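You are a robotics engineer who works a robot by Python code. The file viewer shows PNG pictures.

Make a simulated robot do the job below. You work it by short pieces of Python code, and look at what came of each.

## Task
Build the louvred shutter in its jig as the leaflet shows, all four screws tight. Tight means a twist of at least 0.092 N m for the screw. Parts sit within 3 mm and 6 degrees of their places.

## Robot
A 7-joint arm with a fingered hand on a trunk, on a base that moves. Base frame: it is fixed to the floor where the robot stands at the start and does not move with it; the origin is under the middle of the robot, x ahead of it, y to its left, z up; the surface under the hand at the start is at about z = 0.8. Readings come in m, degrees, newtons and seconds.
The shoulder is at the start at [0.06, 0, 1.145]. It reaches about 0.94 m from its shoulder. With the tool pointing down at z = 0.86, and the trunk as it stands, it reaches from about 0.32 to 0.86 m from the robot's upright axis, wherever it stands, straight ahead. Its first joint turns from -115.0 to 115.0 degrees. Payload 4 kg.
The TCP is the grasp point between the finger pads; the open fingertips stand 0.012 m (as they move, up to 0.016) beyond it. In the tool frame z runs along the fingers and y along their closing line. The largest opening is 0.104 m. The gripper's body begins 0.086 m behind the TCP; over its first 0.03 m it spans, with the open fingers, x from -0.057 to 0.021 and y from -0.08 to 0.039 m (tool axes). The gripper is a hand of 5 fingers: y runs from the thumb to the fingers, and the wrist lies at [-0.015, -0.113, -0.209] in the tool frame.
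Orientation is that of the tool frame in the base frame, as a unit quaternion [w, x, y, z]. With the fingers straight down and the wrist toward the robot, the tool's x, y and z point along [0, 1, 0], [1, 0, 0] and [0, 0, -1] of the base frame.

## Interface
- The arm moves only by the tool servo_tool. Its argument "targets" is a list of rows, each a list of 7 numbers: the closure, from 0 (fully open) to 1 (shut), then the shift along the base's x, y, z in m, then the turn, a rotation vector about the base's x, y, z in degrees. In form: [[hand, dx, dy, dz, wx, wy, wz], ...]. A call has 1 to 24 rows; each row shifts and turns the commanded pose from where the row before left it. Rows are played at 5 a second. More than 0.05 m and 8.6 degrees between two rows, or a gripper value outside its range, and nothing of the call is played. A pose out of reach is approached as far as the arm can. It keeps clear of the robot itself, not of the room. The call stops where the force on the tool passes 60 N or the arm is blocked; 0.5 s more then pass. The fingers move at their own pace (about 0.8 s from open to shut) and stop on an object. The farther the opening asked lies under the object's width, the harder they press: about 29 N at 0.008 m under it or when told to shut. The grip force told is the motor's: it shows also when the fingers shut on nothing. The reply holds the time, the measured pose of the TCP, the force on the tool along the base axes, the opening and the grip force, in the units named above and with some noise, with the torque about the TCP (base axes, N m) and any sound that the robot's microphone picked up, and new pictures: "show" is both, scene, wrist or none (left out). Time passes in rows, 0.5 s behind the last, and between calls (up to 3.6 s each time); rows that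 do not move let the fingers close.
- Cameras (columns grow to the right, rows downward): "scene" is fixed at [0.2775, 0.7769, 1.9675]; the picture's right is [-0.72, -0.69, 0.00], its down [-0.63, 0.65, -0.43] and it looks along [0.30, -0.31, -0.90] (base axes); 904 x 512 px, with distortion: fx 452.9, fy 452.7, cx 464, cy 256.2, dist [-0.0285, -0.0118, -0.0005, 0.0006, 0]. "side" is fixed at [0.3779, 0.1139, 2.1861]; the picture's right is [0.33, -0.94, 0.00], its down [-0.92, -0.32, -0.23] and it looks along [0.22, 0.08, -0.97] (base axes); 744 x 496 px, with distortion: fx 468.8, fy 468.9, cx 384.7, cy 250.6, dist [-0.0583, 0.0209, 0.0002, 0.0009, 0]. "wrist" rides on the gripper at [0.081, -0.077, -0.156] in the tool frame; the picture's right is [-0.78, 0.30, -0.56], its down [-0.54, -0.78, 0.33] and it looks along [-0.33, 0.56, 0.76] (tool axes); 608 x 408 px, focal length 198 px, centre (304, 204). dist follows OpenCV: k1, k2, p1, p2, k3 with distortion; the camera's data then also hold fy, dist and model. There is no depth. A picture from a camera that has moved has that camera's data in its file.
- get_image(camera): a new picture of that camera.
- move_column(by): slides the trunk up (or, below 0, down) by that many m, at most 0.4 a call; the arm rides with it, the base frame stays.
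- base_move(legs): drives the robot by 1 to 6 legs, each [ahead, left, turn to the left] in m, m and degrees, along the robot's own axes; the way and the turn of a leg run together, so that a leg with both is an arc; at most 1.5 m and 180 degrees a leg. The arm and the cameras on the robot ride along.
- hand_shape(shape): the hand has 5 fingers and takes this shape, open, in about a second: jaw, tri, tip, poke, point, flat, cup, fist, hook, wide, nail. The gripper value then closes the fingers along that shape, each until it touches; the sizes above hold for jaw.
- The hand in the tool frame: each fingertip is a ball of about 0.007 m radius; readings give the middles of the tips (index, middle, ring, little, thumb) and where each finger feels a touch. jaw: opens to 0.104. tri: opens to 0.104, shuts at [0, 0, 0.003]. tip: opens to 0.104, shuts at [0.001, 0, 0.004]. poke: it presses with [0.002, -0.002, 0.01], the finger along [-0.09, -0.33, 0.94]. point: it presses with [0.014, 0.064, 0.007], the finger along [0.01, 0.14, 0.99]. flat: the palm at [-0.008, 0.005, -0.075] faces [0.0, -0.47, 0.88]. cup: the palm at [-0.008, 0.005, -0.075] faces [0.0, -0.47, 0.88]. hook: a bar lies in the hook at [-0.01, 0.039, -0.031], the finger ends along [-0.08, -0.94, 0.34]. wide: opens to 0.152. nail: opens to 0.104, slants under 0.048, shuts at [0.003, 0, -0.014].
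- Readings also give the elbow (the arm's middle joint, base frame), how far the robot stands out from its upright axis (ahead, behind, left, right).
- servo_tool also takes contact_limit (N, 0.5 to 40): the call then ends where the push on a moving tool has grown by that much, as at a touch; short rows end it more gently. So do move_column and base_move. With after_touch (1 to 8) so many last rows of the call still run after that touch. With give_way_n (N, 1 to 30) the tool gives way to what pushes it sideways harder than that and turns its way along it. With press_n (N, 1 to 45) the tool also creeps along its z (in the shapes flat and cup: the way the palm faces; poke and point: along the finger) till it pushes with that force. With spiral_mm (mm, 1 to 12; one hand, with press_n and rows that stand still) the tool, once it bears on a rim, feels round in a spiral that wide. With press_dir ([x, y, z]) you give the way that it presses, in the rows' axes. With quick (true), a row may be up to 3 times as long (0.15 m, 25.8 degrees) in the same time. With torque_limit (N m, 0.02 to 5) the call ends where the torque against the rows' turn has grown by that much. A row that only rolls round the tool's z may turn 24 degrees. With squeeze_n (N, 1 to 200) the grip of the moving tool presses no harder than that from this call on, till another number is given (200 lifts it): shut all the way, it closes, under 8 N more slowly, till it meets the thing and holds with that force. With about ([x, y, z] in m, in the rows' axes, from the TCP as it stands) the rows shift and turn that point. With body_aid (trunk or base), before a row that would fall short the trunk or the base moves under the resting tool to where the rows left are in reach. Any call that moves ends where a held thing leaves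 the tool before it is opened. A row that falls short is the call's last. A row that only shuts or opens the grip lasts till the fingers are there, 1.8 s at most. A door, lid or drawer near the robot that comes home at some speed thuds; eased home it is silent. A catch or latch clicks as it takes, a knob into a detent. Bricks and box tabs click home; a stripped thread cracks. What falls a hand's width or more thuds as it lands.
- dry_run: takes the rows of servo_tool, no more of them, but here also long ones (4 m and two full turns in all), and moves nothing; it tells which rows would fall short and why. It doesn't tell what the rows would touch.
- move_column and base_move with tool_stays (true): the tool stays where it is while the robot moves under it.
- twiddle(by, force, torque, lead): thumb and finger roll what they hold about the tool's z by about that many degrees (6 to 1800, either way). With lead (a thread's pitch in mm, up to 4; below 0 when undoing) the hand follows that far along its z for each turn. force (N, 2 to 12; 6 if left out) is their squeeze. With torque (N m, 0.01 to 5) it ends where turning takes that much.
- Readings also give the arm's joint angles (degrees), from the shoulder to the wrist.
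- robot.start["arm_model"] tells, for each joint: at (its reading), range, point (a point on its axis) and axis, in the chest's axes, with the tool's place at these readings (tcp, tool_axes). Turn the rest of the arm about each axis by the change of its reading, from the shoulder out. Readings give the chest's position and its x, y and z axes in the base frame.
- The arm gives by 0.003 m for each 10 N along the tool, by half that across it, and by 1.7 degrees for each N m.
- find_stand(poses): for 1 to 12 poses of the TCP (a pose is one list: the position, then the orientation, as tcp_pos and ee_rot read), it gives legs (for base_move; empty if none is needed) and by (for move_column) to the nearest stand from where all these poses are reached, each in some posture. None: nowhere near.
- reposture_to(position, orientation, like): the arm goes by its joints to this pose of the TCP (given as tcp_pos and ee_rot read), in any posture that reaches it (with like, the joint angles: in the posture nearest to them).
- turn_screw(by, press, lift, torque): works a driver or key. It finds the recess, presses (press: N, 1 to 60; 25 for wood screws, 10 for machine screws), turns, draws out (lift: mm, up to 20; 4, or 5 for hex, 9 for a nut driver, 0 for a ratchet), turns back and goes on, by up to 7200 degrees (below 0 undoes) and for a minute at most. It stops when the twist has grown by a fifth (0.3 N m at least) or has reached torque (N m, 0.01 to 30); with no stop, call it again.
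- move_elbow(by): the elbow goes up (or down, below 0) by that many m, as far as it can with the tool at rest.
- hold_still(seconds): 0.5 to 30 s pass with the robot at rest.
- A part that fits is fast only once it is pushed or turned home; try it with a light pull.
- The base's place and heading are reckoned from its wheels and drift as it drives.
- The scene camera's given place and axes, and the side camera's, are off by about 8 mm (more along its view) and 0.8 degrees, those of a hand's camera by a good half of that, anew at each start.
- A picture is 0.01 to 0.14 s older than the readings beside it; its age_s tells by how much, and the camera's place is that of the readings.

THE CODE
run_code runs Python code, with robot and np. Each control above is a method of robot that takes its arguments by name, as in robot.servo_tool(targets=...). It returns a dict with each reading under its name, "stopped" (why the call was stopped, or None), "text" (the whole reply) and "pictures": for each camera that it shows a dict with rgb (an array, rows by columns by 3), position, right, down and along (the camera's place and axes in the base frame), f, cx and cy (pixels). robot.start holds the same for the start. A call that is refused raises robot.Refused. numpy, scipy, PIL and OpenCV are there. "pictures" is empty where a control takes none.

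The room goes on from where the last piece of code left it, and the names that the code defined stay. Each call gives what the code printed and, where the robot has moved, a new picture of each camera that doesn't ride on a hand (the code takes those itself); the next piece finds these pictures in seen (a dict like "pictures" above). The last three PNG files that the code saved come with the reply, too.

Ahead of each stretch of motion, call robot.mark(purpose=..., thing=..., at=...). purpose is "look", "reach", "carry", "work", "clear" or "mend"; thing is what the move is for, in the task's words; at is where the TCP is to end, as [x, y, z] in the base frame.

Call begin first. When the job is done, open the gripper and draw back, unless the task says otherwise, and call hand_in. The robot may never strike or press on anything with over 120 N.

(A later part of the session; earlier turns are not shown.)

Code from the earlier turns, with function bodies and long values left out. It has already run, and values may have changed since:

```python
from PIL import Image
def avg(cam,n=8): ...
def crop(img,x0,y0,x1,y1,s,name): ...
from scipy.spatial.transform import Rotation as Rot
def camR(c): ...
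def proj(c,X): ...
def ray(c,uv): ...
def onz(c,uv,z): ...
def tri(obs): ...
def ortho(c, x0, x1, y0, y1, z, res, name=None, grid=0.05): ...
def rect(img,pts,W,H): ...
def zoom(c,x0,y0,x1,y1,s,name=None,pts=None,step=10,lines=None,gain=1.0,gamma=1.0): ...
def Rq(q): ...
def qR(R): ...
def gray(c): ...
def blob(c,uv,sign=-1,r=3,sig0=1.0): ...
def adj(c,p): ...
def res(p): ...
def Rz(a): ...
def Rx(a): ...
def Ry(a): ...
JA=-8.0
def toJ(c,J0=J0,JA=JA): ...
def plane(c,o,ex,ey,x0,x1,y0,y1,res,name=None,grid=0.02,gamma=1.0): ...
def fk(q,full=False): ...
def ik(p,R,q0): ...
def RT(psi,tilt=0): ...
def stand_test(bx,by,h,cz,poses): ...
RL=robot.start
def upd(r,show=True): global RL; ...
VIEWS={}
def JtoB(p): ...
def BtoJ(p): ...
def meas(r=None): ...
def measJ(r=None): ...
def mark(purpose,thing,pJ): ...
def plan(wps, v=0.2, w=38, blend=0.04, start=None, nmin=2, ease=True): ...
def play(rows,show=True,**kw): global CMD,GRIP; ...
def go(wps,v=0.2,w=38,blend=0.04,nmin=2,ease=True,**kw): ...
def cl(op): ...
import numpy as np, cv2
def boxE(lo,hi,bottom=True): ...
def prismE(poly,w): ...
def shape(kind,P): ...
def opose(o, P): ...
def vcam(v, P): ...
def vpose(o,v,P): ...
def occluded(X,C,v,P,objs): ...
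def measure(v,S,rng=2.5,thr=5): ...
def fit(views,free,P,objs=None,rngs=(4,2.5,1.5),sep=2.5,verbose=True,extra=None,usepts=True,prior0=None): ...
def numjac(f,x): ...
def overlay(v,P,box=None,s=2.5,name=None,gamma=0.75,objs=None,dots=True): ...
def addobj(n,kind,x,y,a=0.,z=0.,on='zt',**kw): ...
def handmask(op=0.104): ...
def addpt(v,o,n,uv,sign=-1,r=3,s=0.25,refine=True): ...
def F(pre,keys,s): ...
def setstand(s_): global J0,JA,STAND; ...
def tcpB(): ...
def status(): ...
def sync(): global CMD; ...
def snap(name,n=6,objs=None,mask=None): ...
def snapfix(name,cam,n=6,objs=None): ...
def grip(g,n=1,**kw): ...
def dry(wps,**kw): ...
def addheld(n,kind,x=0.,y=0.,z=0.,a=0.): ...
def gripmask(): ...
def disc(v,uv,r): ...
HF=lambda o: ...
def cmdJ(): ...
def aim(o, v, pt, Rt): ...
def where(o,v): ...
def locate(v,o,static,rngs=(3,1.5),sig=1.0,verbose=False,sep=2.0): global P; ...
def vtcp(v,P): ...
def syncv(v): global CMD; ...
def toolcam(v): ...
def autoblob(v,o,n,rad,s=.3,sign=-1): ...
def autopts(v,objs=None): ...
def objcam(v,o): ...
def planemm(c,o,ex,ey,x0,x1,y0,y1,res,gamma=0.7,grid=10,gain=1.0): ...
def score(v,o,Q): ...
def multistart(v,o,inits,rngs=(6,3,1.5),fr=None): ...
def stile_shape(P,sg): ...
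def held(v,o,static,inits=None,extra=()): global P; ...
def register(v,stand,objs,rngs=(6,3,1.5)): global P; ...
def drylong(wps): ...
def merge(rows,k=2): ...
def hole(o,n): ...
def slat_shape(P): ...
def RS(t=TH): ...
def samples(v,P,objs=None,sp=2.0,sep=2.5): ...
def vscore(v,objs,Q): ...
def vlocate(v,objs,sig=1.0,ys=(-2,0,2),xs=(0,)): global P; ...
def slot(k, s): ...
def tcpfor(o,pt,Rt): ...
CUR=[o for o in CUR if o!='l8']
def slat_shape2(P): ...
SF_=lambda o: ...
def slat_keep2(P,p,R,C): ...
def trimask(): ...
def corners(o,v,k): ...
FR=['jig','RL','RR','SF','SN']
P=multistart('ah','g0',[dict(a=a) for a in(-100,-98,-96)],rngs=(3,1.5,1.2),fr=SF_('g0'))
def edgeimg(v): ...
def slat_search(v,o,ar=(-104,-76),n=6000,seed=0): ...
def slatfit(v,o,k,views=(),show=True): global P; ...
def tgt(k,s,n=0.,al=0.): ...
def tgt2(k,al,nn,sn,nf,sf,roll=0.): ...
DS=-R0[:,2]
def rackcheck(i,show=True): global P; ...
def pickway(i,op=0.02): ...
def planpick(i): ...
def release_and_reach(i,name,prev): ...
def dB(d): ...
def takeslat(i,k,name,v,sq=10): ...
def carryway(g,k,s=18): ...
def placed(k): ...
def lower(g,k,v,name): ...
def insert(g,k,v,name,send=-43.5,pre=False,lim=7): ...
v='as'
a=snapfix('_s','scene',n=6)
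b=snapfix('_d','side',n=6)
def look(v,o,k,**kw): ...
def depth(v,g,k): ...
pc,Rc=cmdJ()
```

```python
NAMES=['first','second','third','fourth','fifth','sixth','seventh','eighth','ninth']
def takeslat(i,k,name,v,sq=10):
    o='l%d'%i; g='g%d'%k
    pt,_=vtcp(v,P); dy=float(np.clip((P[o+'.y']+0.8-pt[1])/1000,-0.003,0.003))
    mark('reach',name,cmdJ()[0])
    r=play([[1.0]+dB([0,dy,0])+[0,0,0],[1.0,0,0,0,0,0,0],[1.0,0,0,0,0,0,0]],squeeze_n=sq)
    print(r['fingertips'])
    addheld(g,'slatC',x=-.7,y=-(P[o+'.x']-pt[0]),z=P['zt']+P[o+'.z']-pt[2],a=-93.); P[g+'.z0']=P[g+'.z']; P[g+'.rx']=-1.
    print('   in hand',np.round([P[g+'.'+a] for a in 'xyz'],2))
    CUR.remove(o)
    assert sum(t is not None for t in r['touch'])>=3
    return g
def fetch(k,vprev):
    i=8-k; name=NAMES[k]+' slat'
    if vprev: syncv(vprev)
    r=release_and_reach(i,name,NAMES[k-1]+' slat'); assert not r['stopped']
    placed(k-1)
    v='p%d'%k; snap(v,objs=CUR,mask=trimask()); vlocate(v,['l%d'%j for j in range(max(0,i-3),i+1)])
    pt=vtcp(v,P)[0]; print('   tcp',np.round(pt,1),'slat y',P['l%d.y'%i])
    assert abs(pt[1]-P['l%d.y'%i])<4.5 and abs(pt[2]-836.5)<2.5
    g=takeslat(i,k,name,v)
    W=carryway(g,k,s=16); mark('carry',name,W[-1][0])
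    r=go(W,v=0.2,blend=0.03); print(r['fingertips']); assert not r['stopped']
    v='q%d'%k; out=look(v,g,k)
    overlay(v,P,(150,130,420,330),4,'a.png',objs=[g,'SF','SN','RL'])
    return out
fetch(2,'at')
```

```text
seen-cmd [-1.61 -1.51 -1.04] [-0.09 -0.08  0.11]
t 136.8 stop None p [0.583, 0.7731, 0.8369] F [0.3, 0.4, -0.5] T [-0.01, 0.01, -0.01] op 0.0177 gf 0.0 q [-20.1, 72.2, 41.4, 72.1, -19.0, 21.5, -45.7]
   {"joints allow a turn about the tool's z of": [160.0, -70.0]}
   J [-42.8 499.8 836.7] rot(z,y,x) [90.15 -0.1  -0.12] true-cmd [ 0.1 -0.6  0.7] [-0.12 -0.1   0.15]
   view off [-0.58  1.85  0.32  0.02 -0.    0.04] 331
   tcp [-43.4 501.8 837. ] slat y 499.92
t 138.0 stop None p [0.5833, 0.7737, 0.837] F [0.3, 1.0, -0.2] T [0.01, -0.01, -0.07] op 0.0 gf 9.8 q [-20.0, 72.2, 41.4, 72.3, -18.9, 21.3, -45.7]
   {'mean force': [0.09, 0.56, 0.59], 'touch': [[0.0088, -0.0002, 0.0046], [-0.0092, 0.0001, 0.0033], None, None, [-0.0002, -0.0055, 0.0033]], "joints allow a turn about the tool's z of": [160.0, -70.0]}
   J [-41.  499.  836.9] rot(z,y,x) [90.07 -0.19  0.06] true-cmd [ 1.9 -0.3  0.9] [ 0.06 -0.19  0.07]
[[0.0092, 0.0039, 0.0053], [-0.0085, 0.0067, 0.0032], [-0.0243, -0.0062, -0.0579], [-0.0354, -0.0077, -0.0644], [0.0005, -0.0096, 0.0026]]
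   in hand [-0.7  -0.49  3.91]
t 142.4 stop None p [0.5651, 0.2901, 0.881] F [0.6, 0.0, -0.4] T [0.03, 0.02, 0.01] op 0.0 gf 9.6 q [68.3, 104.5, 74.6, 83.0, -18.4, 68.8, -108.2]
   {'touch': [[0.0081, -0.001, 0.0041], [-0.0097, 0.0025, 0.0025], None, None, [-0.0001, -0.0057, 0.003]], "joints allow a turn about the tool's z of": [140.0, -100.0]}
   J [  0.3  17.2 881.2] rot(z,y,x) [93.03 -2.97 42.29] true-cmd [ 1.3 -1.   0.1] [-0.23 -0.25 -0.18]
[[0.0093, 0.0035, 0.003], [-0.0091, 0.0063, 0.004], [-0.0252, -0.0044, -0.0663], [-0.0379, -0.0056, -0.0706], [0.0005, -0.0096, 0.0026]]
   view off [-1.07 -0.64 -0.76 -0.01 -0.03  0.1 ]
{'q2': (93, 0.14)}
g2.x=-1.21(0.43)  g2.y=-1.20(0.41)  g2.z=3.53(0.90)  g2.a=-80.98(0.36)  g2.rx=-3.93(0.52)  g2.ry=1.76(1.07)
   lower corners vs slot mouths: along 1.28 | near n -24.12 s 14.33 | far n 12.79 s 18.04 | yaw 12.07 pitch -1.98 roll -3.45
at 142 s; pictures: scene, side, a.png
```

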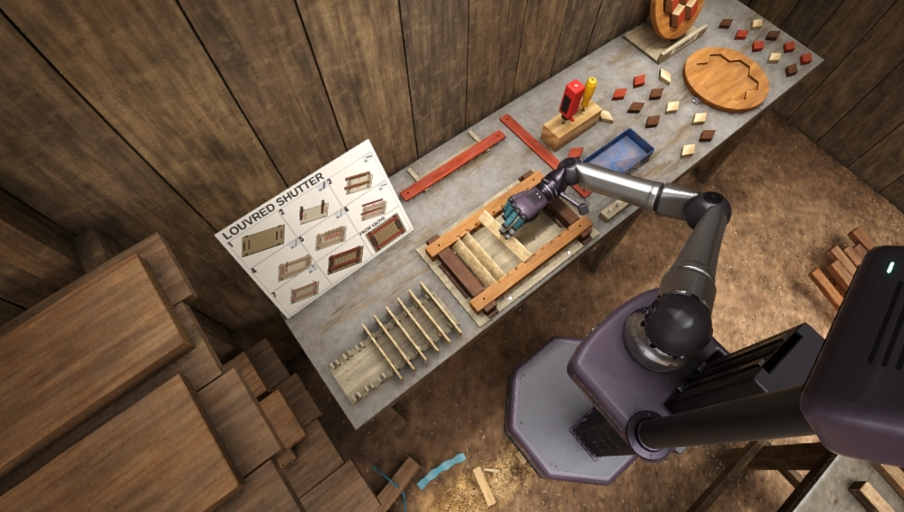

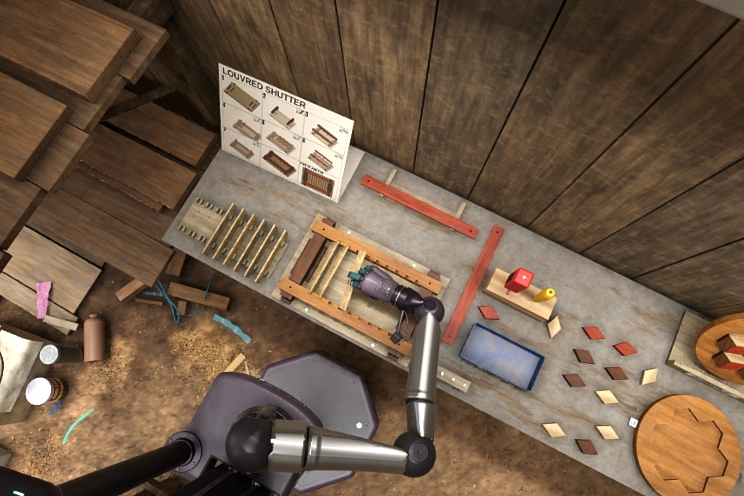

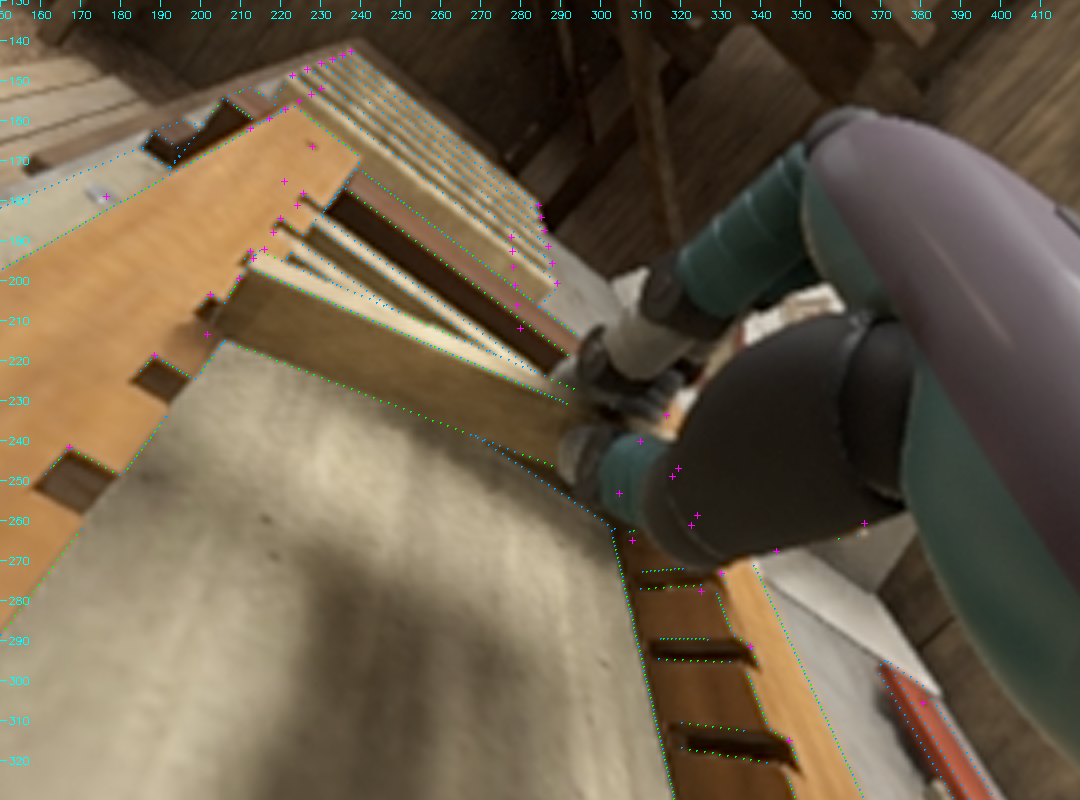

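```python
def look3(v,o,k):
    snap(v,objs=CUR+[o],mask=trimask()); locate(v,None,FR,rngs=(6,4,2.5,1.5)); out=slatfit(v,o,k)
    for n,cam in((v+'S','scene'),(v+'D','side')):
        snapfix(n,cam,n=4,objs=CUR+[o]); VIEWS[n]['tcpview']=v
    out=slatfit(v,o,k,views=(v+'S',v+'D'))
    overlay(v,P,(150,130,420,330),4,'a.png',objs=[o,'SF','SN','RL'])
    return out
look3('q2','g2',2)
syncv('q2')
P['g2.ry']=0.5
a=corners('g2','q2',2)
w0=aim('g2','q2',*tgt2(2,1.2,a[1]+8,a[2]+7,a[3]-3,a[4]+4,roll=a[5]*0.6))
w1=aim('g2','q2',*tgt2(2,1.2,-1.5,4.5,-1.5,11))
mark('carry','third slat',w1[0])
r=go([(*w0,None),(*w1,None)],v=0.04,w=15,blend=0.003); print(r['fingertips'])
look3('r2','g2',2)
```

```text
view off [-1.07 -0.65 -0.75 -0.01 -0.03  0.1 ]
{'q2': (94, 0.12)}
g2.x=-1.20(0.43)  g2.y=-1.20(0.42)  g2.z=3.55(0.90)  g2.a=-80.97(0.35)  g2.rx=-3.92(0.51)  g2.ry=1.74(1.06)
   lower corners vs slot mouths: along 1.28 | near n -24.12 s 14.34 | far n 12.84 s 18.09 | yaw 12.09 pitch -1.99 roll -3.44
{'q2': (94, 0.16), 'q2S': (58, 0.42), 'q2D': (43, 0.28)}
g2.x=-1.29(0.26)  g2.y=-1.18(0.27)  g2.z=3.96(0.41)  g2.a=-80.98(0.24)  g2.rx=-4.01(0.44)  g2.ry=1.58(0.48)
   lower corners vs slot mouths: along 1.35 | near n -24.23 s 14.50 | far n 12.69 s 18.76 | yaw 12.06 pitch -2.17 roll -3.48
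   seen-cmd [-0.07 -1.48 -0.66] [-0.24 -0.28 -0.08]
   lower corners vs slot mouths: along 2.02 | near n -24.07 s 12.88 | far n 12.82 s 20.42 | yaw 12.00 pitch -3.22 roll -3.26
t 144.0 stop None p [0.5656, 0.2971, 0.8762] F [0.0, 0.2, -0.5] T [0.08, 0.0, -0.03] op 0.0 gf 10.2 q [71.3, 106.5, 72.3, 86.0, -14.7, 61.7, -101.9]
   {'touch': [[0.0078, -0.0017, 0.0036], [-0.0102, 0.0019, 0.0029], None, None, [0.0008, -0.0061, 0.0032]], "joints allow a turn about the tool's z of": [130.0, -110.0]}
   J [ -0.6  25.2 878.4] rot(z,y,x) [80.92 -2.61 45.74] true-cmd [0.3 0.8 2.8] [ 0.22  0.15 -0.07]
[[0.0077, 0.0027, 0.004], [-0.0091, 0.0063, 0.004], [-0.0252, -0.0044, -0.0663], [-0.0379, -0.0056, -0.0706], [0.0005, -0.0096, 0.0026]]
   view off [-0.35  0.32 -2.51 -0.05  0.01  0.15]
{'r2': (133, 0.13)}
g2.x=-1.20(0.40)  g2.y=-1.44(0.40)  g2.z=3.74(0.86)  g2.a=-80.97(0.32)  g2.rx=-4.98(0.48)  g2.ry=1.70(0.88)
   lower corners vs slot mouths: along 0.16 | near n -0.98 s 5.55 | far n -0.84 s 7.87 | yaw 0.03 pitch -0.76 roll -0.81
{'r2': (134, 0.15), 'r2S': (56, 0.47), 'r2D': (48, 0.35)}
g2.x=-1.10(0.24)  g2.y=-1.21(0.30)  g2.z=3.80(0.38)  g2.a=-81.11(0.21)  g2.rx=-5.21(0.42)  g2.ry=1.08(0.45)
   lower corners vs slot mouths: along 0.33 | near n -0.70 s 4.70 | far n -1.14 s 8.85 | yaw -0.17 pitch -1.36 roll -1.04
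at 144 s; pictures: scene, side, a.png
```

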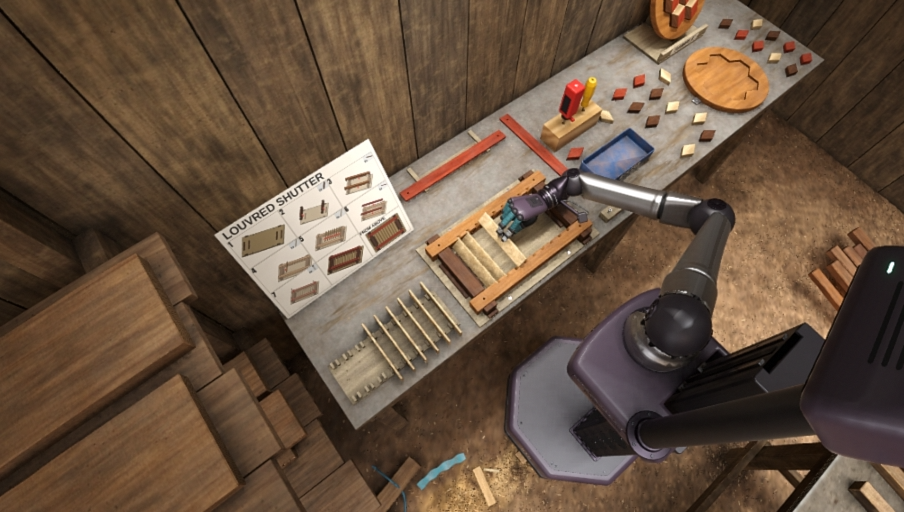

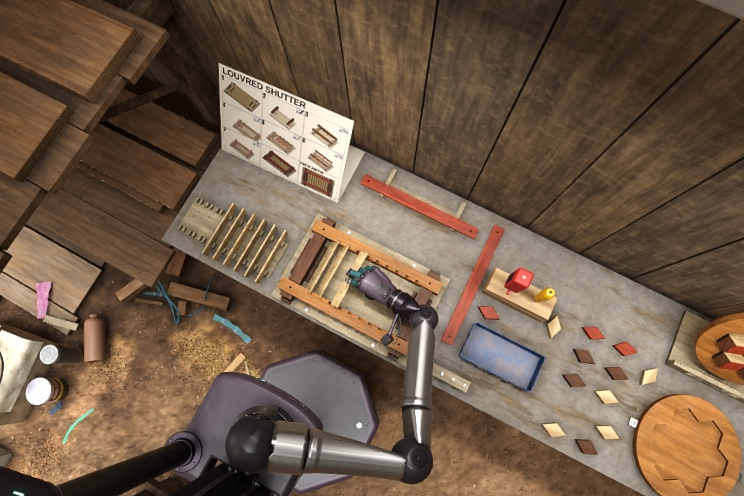

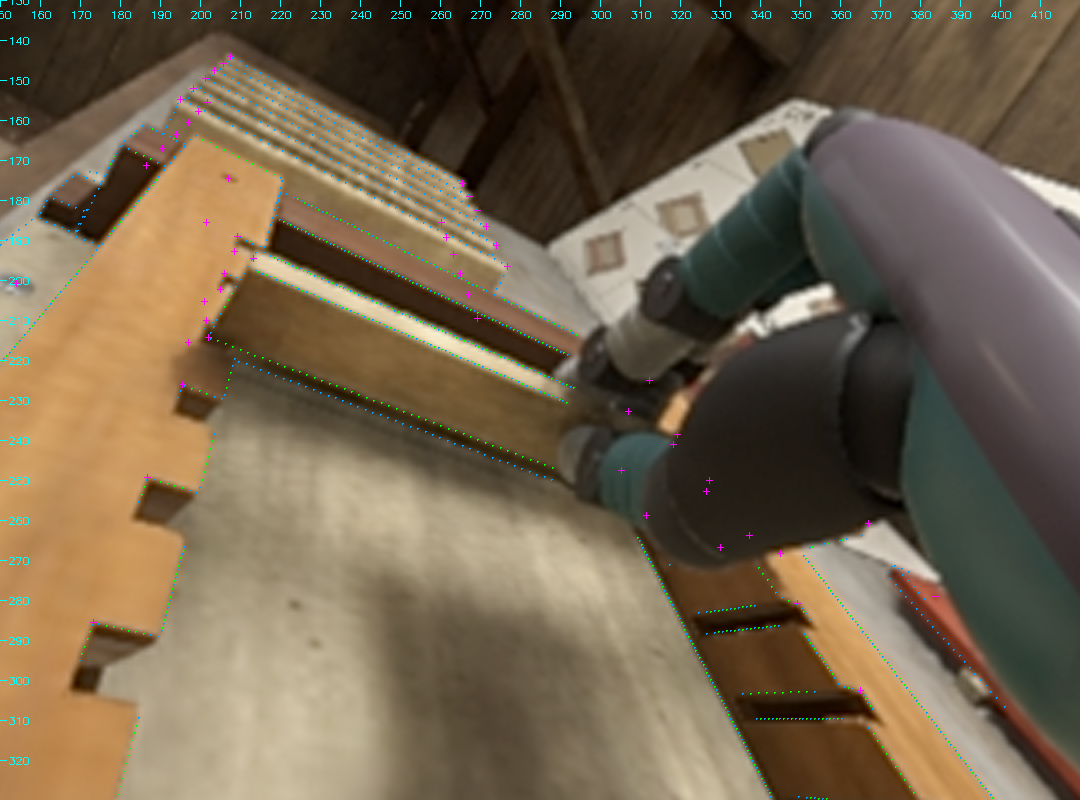

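```python
r=insert('g2',2,'r2','third slat',lim=9)
depth('t2','g2',2)
rackcheck(5,False)
```

```text
seen-cmd [-0.46  1.32  0.09] [0.16 0.16 0.08]
   rows 15
t 147.4 stop None p [0.569, 0.3292, 0.841] F [0.2, -2.9, 4.8] T [-0.03, 0.0, 0.04] op 0.0 gf 9.7 q [67.6, 110.7, 70.4, 83.5, -15.5, 60.2, -104.3]
   {'touch': [[0.008, 0.0003, 0.0021], [-0.0094, 0.0019, 0.0025], None, None, [-0.0003, -0.005, 0.0035]], "joints allow a turn about the tool's z of": [130.0, -20.0]}
   J [ -1.4  57.2 842. ] rot(z,y,x) [81.03 -1.21 46.55] true-cmd [-0.1 -2.   3.7] [-0.17 -0.03 -0.07]
   view off [-0.22  0.44 -1.24 -0.17  0.03  0.06]
   tcp in slot frame [-1.82  1.66 -8.59] lower edge s -40.8
   rack l5 [-42.9  462.85   0.  ] -> [-43.05 463.14  -0.19]
at 147 s; pictures: scene, side, a.png
```

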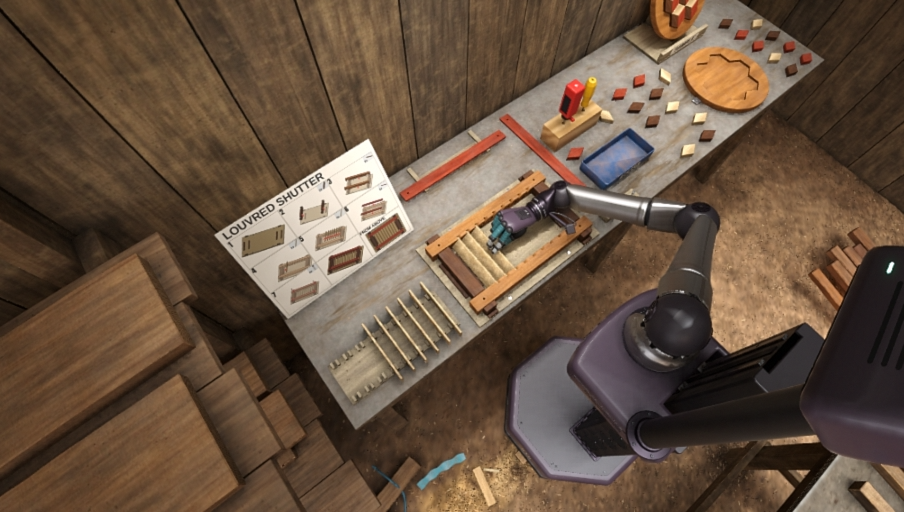

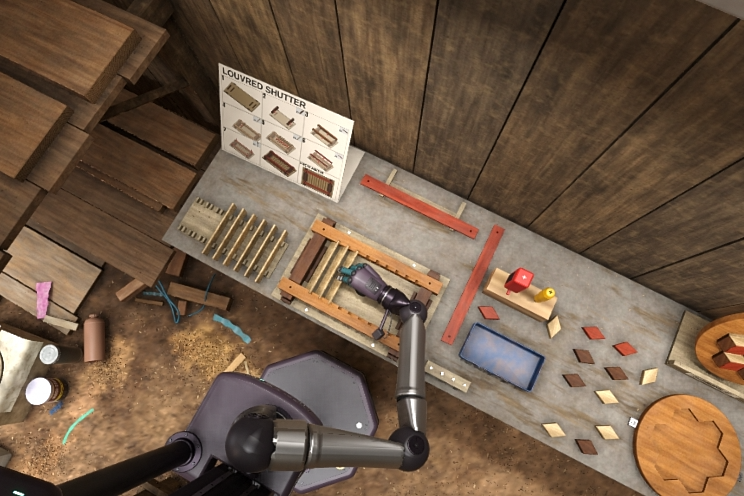

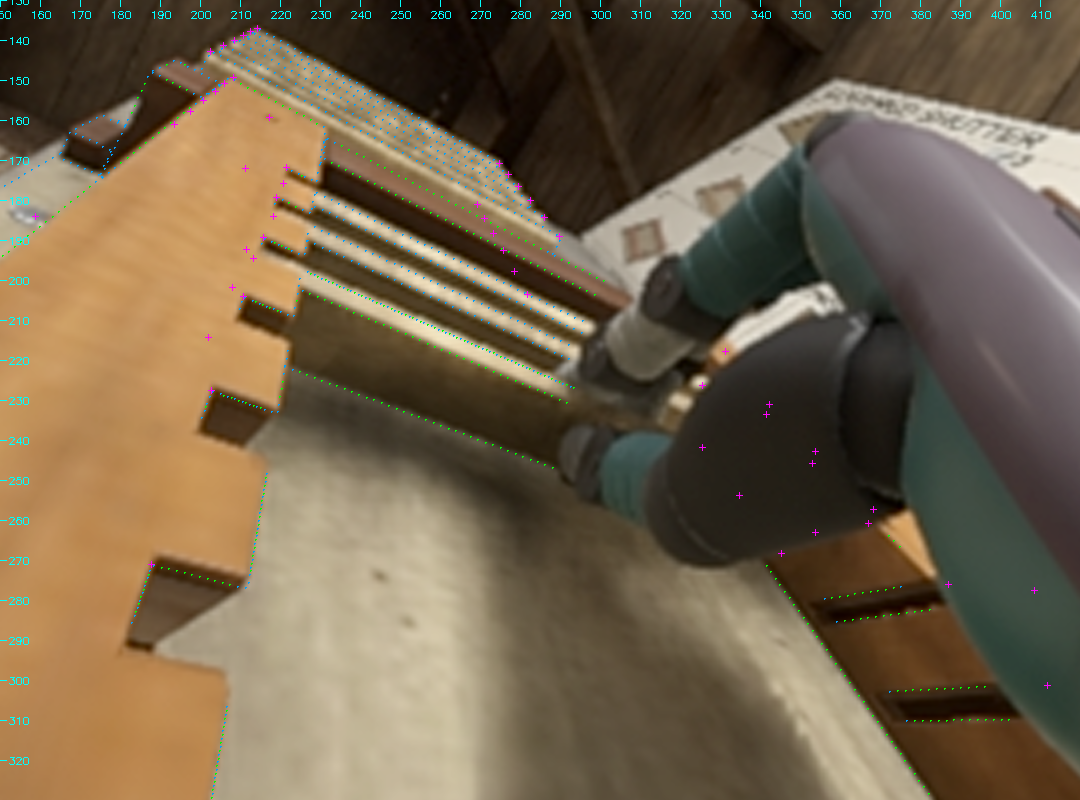

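```python
def pickway(i,op=0.02):
    o='l%d'%i; pc,Rc=cmdJ(); x=(P[o+'.x'])/1000; y=(P[o+'.y']-1.0)/1000
    up=pc-DS*0.038
    return [(up,Rc,None),(np.array([up[0],up[1]+0.03,0.895]),RT(90,38),None),(np.array([x,y,0.895]),RT(90),None),(np.array([x,y,0.836]),RT(90),None)]
def tipyaw(r):
    f=np.array(r['fingertips']); return -90-np.degrees(np.arctan2(f[0,1]-f[1,1],0.018))
def fetch(k,vprev):
    i=8-k; name=NAMES[k]+' slat'
    if vprev: syncv(vprev)
    r=release_and_reach(i,name,NAMES[k-1]+' slat'); assert not r['stopped']
    placed(k-1)
    v='p%d'%k; snap(v,objs=CUR,mask=trimask()); vlocate(v,['l%d'%j for j in range(max(0,i-3),i+1)]+(['jig','RL','SF','SN'] if i<3 else []))
    pt=vtcp(v,P)[0]; print('   tcp',np.round(pt,1),'slat y',P['l%d.y'%i])
    assert abs(pt[1]-P['l%d.y'%i])<4.5 and abs(pt[2]-836.5)<2.5
    g=takeslat(i,k,name,v)
    P[g+'.a']=tipyaw(RL); P[g+'.rx']=-2.5; print('   yaw from tips',P[g+'.a'])
    W=carryway(g,k,s=17); mark('carry',name,W[-1][0])
    r=go(W,v=0.2,blend=0.03); print(r['fingertips']); assert not r['stopped']
    return look3('q%d'%k,g,k)
fetch(3,None)
```

```text
t 154.3 stop None p [0.5791, 0.7349, 0.8375] F [-0.2, 0.4, 0.3] T [-0.02, 0.02, -0.01] op 0.0199 gf 0.1 q [-14.7, 70.7, 42.1, 78.6, -19.1, 19.4, -48.0]
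   {"joints allow a turn about the tool's z of": [180.0, -90.0]}
   J [-42.  459.3 836.5] rot(z,y,x) [89.98  0.16 -0.23] true-cmd [ 0.9 -2.5  0.5] [-0.23  0.16 -0.03]
   view off [-1.07  2.76  0.94  0.03  0.02  0.13] 263
   tcp [-43.3 462.3 837.4] slat y 462.85
t 155.5 stop None p [0.5789, 0.7358, 0.8368] F [-0.8, 0.1, 0.2] T [0.02, 0.01, 0.0] op 0.0016 gf 9.2 q [-14.9, 70.8, 42.1, 78.3, -19.1, 19.5, -47.9]
   {'mean force': [-0.16, 0.11, 0.52], 'touch': [[0.0092, 0.0009, 0.005], [-0.0087, 0.0016, 0.0036], None, None, [-0.0004, -0.0052, 0.0032]], "joints allow a turn about the tool's z of": [180.0, -90.0]}
   J [-40.2 460.1 837.4] rot(z,y,x) [90.    0.11 -0.32] true-cmd [ 2.7 -3.1  1.4] [-0.32  0.11  0.  ]
[[0.0092, 0.0062, 0.0047], [-0.0096, 0.0064, 0.0042], [-0.0254, -0.007, -0.0563], [-0.0361, -0.0077, -0.062], [0.0003, -0.0113, 0.0031]]
   in hand [-0.7  -0.41  3.53]
   yaw from tips -89.36340642403651
t 160.0 stop None p [0.5612, 0.2574, 0.885] F [-1.0, -0.5, -0.2] T [-0.02, 0.0, 0.07] op 0.0017 gf 9.6 q [70.7, 104.6, 74.3, 80.0, -16.4, 72.2, -107.0]
   {'touch': [[0.0094, 0.0007, 0.0036], [-0.009, 0.0012, 0.0038], None, None, [0.0009, -0.0057, 0.0034]], "joints allow a turn about the tool's z of": [320.0, -100.0]}
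   J [  0.9 -16.8 882.8] rot(z,y,x) [89.07 -2.7  43.81] true-cmd [ 1.8 -2.1  0.6] [-0.2   0.22 -0.28]
[[0.0092, 0.0062, 0.0047], [-0.0077, 0.0059, 0.0024], [-0.0253, -0.0048, -0.0651], [-0.037, -0.0061, -0.0704], [0.0009, -0.0106, 0.0021]]
   view off [-1.05  0.76 -0.91  0.04 -0.05  0.16]
{'q3': (111, 0.1)}
g3.x=-0.59(0.43)  g3.y=-0.30(0.36)  g3.z=4.01(0.83)  g3.a=-89.17(0.30)  g3.rx=-4.49(0.45)  g3.ry=-1.18(0.68)
   lower corners vs slot mouths: along 1.91 | near n -3.57 s 12.39 | far n -3.72 s 23.85 | yaw -0.19 pitch -3.75 roll -2.17
{'q3': (111, 0.1), 'q3S': (52, 0.53), 'q3D': (44, 0.23)}
g3.x=-0.51(0.20)  g3.y=-0.22(0.25)  g3.z=4.00(0.34)  g3.a=-89.23(0.15)  g3.rx=-4.63(0.41)  g3.ry=-1.40(0.34)
   lower corners vs slot mouths: along 1.97 | near n -3.46 s 12.05 | far n -3.82 s 24.18 | yaw -0.28 pitch -3.97 roll -2.30
at 160 s; pictures: scene, side, a.png
```

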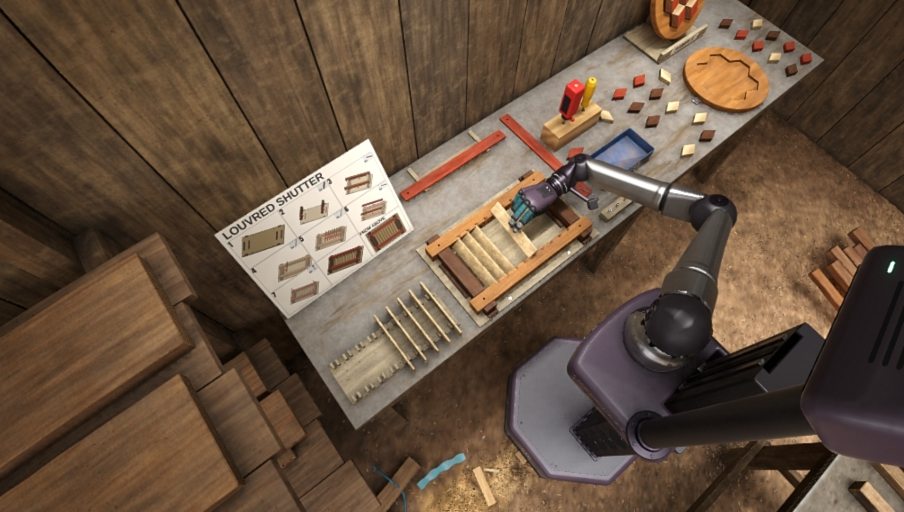

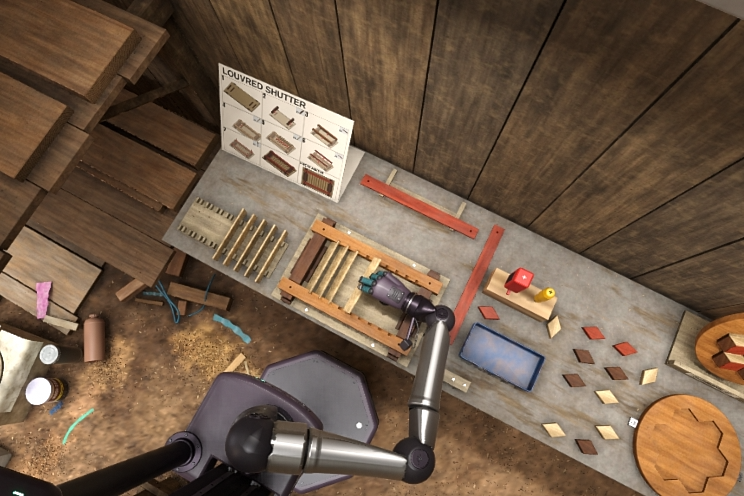

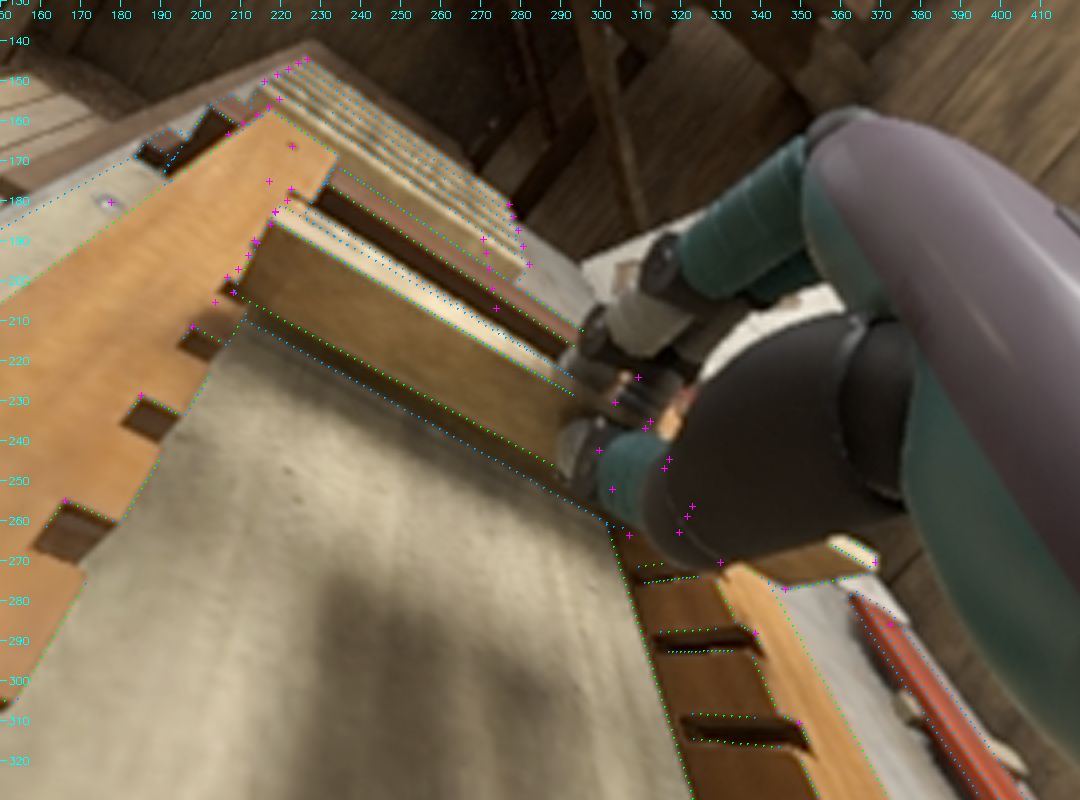

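```python
def insert(g,k,v,name,send=-43.,lim=9):
    syncv(v)
    W=[tgt2(k,1.8,-1.8,4,-1.8,12),tgt2(k,1.5,-1.4,-5,-1.5,4),tgt2(k,-1.8,-0.9,-6.5,-1.4,2.5),tgt2(k,-1.6,-0.4,-11,-0.7,-8),tgt2(k,-0.2,-0.2,max(send,-20),-0.2,max(send,-20))]
    if send<-20.5: W.append(tgt2(k,0,-0.2,send,-0.2,send))
    W=[(*aim(g,v,*w),None) for w in W]
    mark('carry',name,W[-1][0])
    st=lambda w:(JtoB(w[0]),Rz(JA)@w[1])
    rows=plan(W[:1],v=0.025,w=12,ease=False,nmin=1)
    rows+=plan(W[1:5],v=0.016,w=8,blend=0.001,ease=False,start=st(W[0]))
    if len(W)>5: rows+=plan(W[5:],v=0.021,ease=False,start=st(W[4]))
    print('   rows',len(rows))
    return play(rows,contact_limit=lim)
r=insert('g3',3,'q3','fourth slat')
depth('t3','g3',3)
rackcheck(4,False)
```

```text
seen-cmd [ 0.34 -1.04 -0.16] [-0.16  0.17 -0.12]
   rows 19
t 164.2 stop None p [0.5649, 0.2992, 0.8397] F [0.1, 0.0, 0.9] T [-0.03, 0.0, -0.01] op 0.001 gf 10.2 q [64.8, 109.9, 72.0, 75.4, -16.4, 72.4, -109.3]
   {'touch': [[0.0102, 0.0009, 0.0041], [-0.0091, 0.0012, 0.003], None, None, [0.0022, -0.0048, 0.0025]], "joints allow a turn about the tool's z of": [320.0, -90.0]}
   J [  1.1  26.3 839.7] rot(z,y,x) [89.37  1.11 46.23] true-cmd [ 1.3 -0.   1.9] [ 0.08 -0.3  -0.05]
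   view off [-0.8  -0.3  -1.36 -0.   -0.05  0.13]
   tcp in slot frame [ -0.16   0.9  -10.38] lower edge s -42.4
   rack l4 [-42.9  425.78   0.  ] -> [-43.19 425.87  -0.33]
at 164 s; pictures: scene, side, a.png
```

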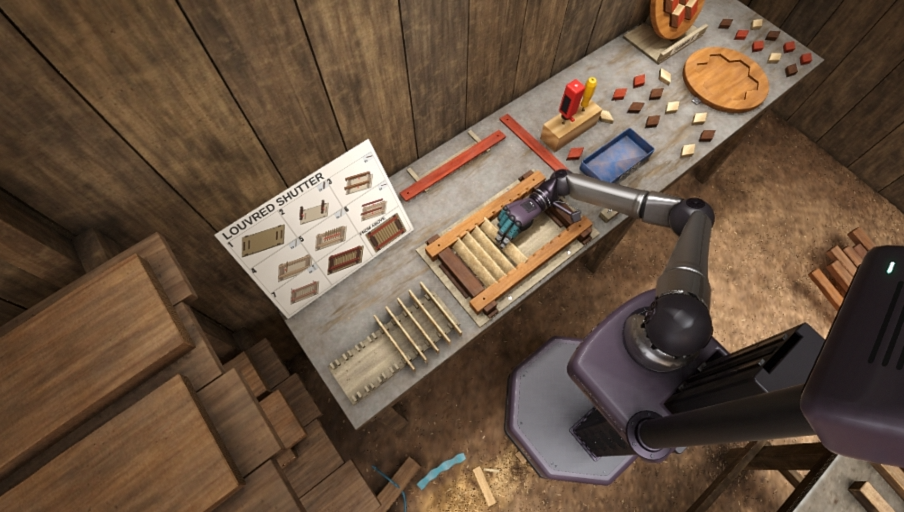

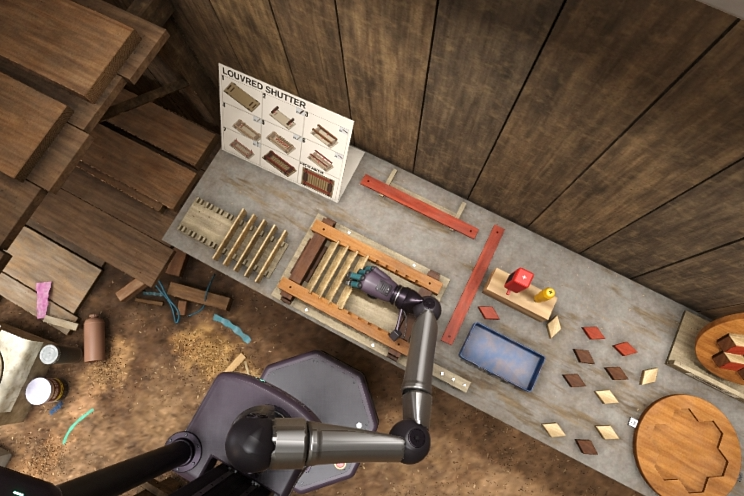

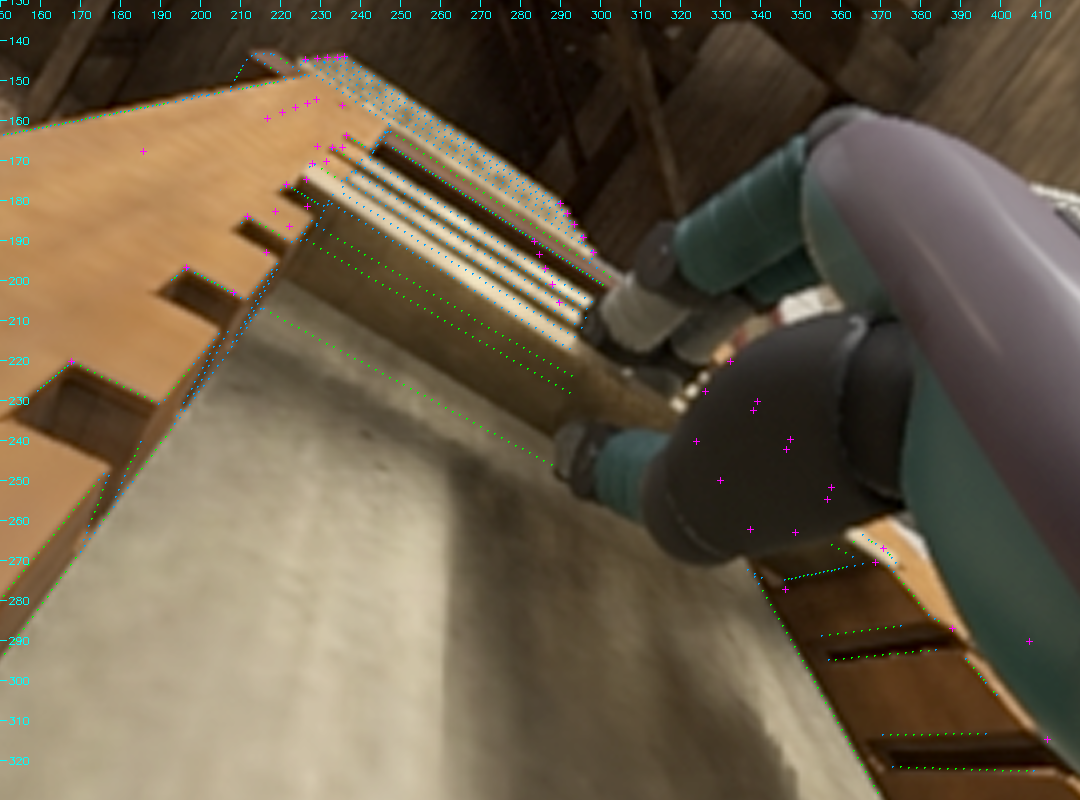

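```python
v='t3'
a=snapfix('t3S','scene',n=6,objs=CUR+['g3']); b=snapfix('t3D','side',n=6,objs=CUR+['g3']); a['tcpview']=b['tcpview']=v
Image.fromarray(np.hstack([zoom(a,440,190,560,310,6),zoom(b,300,220,420,340,6)])).save('b.png')
zoom(VIEWS[v],190,140,410,310,5.5,'a.png',gamma=0.7)
```

```text
at 164 s; pictures: b.png, a.png
```

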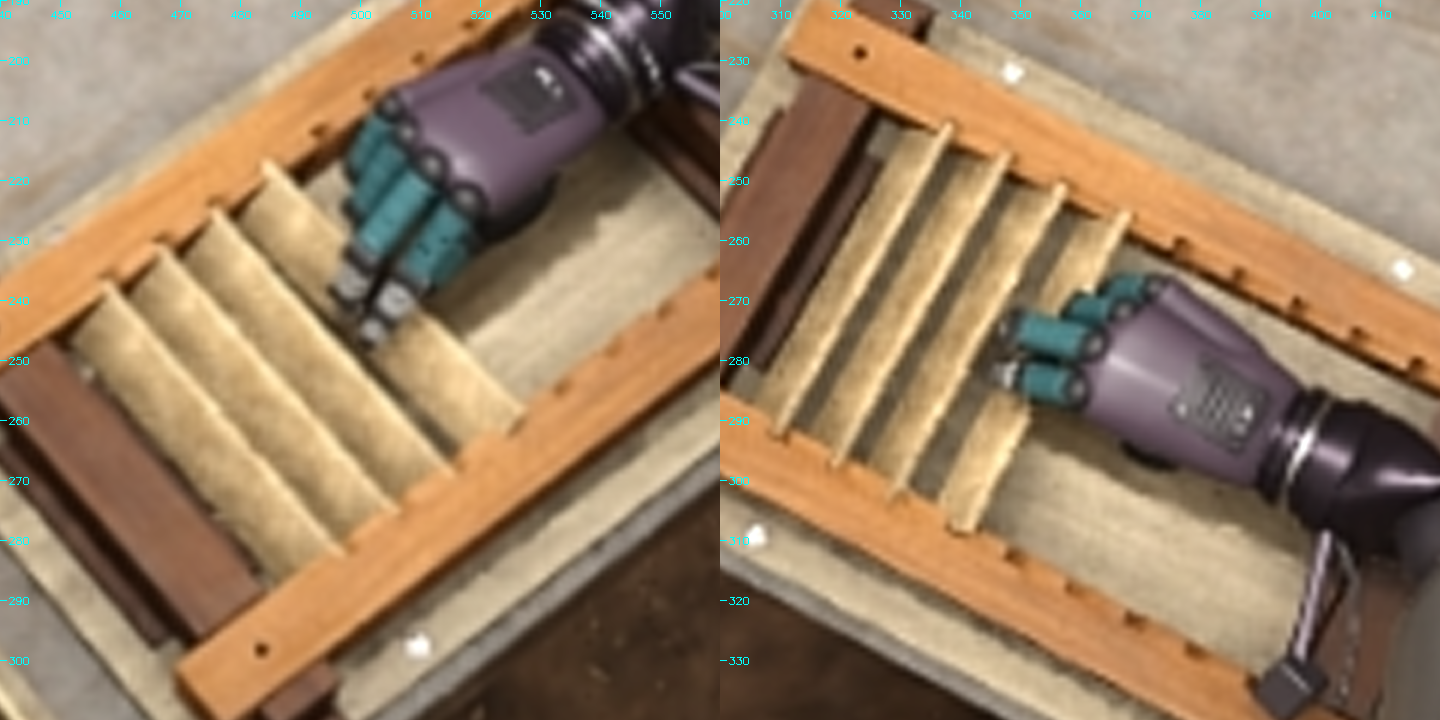

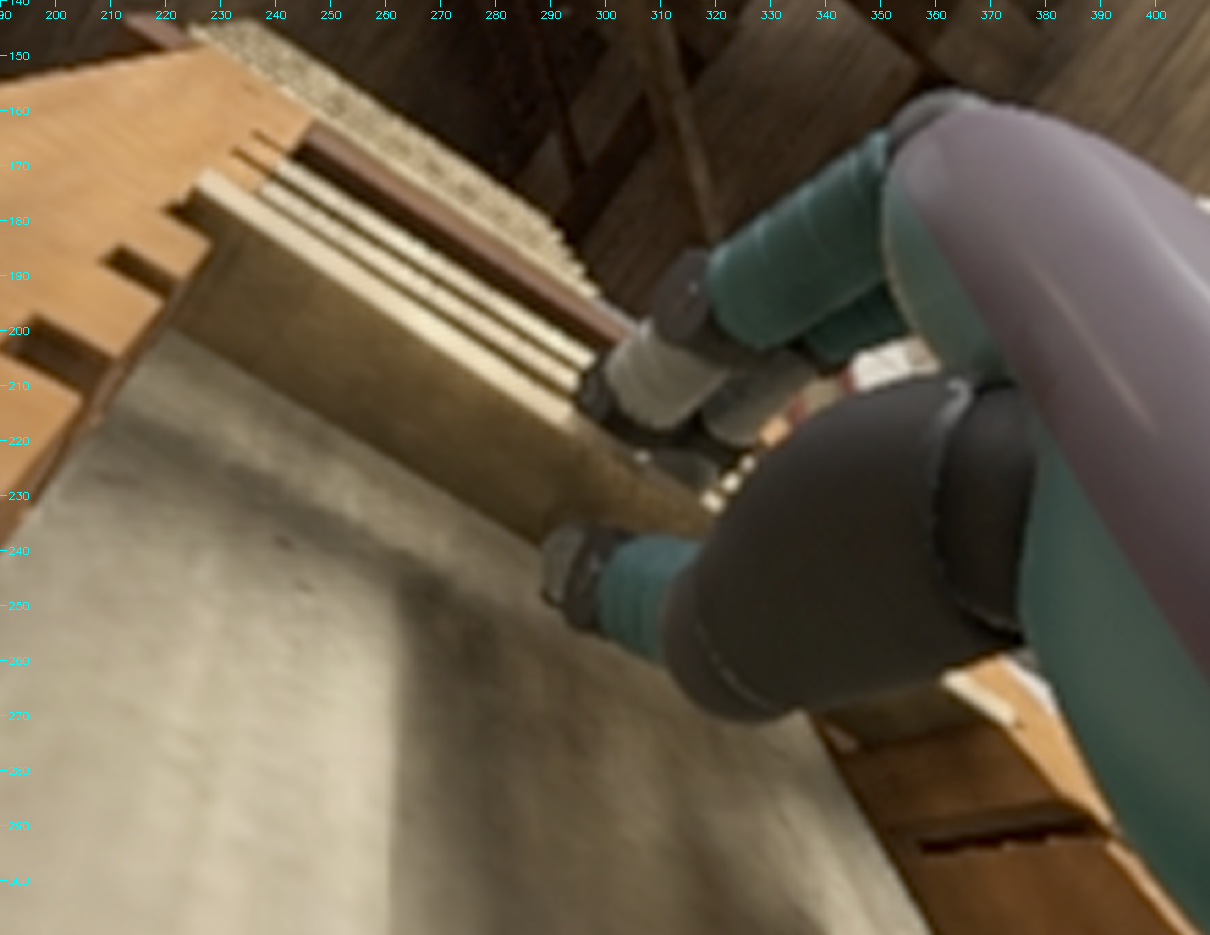

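```python
def seat_search(v,k,views=(),show=True):
    # slat lying in slot k: find how deep each end is
    global P
    n='s%d'%k; had=n in CUR; placed(k); best=[]
    for w in (v,)+tuple(views):
        VIEWS[w]['objs']=[o for o in VIEWS[w]['objs'] if o[0]!='g' and o!=n]+[n]
    def setp(Q,al,sn,sf):
        p,R=tgt2(k,al,0,sn,0,sf); e=Rot.from_matrix(R).as_euler('ZYX',degrees=True)
        Q.update({n+'.x':p[0],n+'.y':p[1],n+'.z':p[2]-P['zt'],n+'.a':e[0],n+'.ry':e[1],n+'.rx':e[2]}); return Q
    for sn in np.arange(-42,-8,2.):
        for sf in np.arange(-42,-8,2.):
            if abs(sn-sf)>20: continue
            Q=setp(dict(P),0,sn,sf); best.append((sum(vscore(w,[n],Q) for w in (v,)+tuple(views)),sn,sf))
    best.sort(reverse=True); _,a,b=best[0]; b2=[]
    for sn in np.arange(a-1.5,a+1.6,.5):
        for sf in np.arange(b-1.5,b+1.6,.5):
            Q=setp(dict(P),0,sn,sf); b2.append((sum(vscore(w,[n],Q) for w in (v,)+tuple(views)),sn,sf))
    b2.sort(reverse=True); print('   seat',np.round(best[:3],1).tolist(),np.round(b2[0],1)); setp(P,0,*b2[0][1:])
    if show: overlay(v,P,(190,140,410,310),5,'a.png',objs=[n,'SF','SN'])
    if not had: CUR.remove(n)
    return b2[0][1:]
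import time; t=time.time()
seat_search('t3',3); print(time.time()-t)
mark('mend','fourth slat',cmdJ()[0])
r=grip(cl(0.018))
snap('u3',objs=CUR,mask=trimask()); locate('u3',None,FR,rngs=(6,4,2.5,1.5))
seat_search('u3',3)
```

```text
seat [[67.5, -26.0, -32.0], [66.0, -24.0, -38.0], [65.1, -26.0, -34.0]] [ 74.  -25.5 -33.5]
60.287341356277466
t 165.6 stop None p [0.565, 0.2993, 0.8395] F [0.6, 0.1, -0.2] T [0.0, 0.0, 0.0] op 0.0186 gf 0.1 q [64.7, 109.9, 72.0, 75.3, -16.4, 72.5, -109.3]
   {'mean force': [-0.21, -0.07, -0.22], "joints allow a turn about the tool's z of": [320.0, -90.0]}
   J [  1.2  26.4 839.6] rot(z,y,x) [89.37  1.16 46.22] true-cmd [1.4 0.1 1.7] [ 0.07 -0.27 -0.01]
   view off [-1.    0.09 -1.84 -0.   -0.07  0.12]
Traceback (most recent call last):
  File "code86", line 28, in <module>
    seat_search('u3',3)
    ~~~~~~~~~~~^^^^^^^^
  File "code86", line 5, in seat_search
    n='s%d'%k; had=n in CUR; placed(k); best=[]
                             ~~~~~~^^^
  File "code76", line 5, in placed
    q,Q=opose(n,P); assert np.abs(q-p).max()<0.01 and np.abs(Q-R).max()<1e-3,(q,p,Q,R)
                           ^^^^^^^^^^^^^^^^^^^^^^^^^^^^^^^^^^^^^^^^^^^^^^^^^
AssertionError: (array([  0.07675737,  21.64487052, 842.18747753]), array([  0.07675737,  21.64487052, 842.18747753]), array([[ 0.99941489,  0.02359007,  0.02476669],
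       [-0.00124378,  0.74868465, -0.66292515],
       [-0.03418089,  0.66250646,  0.74827592]]), array([[ 0.99999923,  0.00093178, -0.00082498],
       [-0.00124451,  0.74871285, -0.6628933 ],
       [ 0.        ,  0.66289381,  0.74871343]]))
at 166 s; pictures: scene, side, a.png
```

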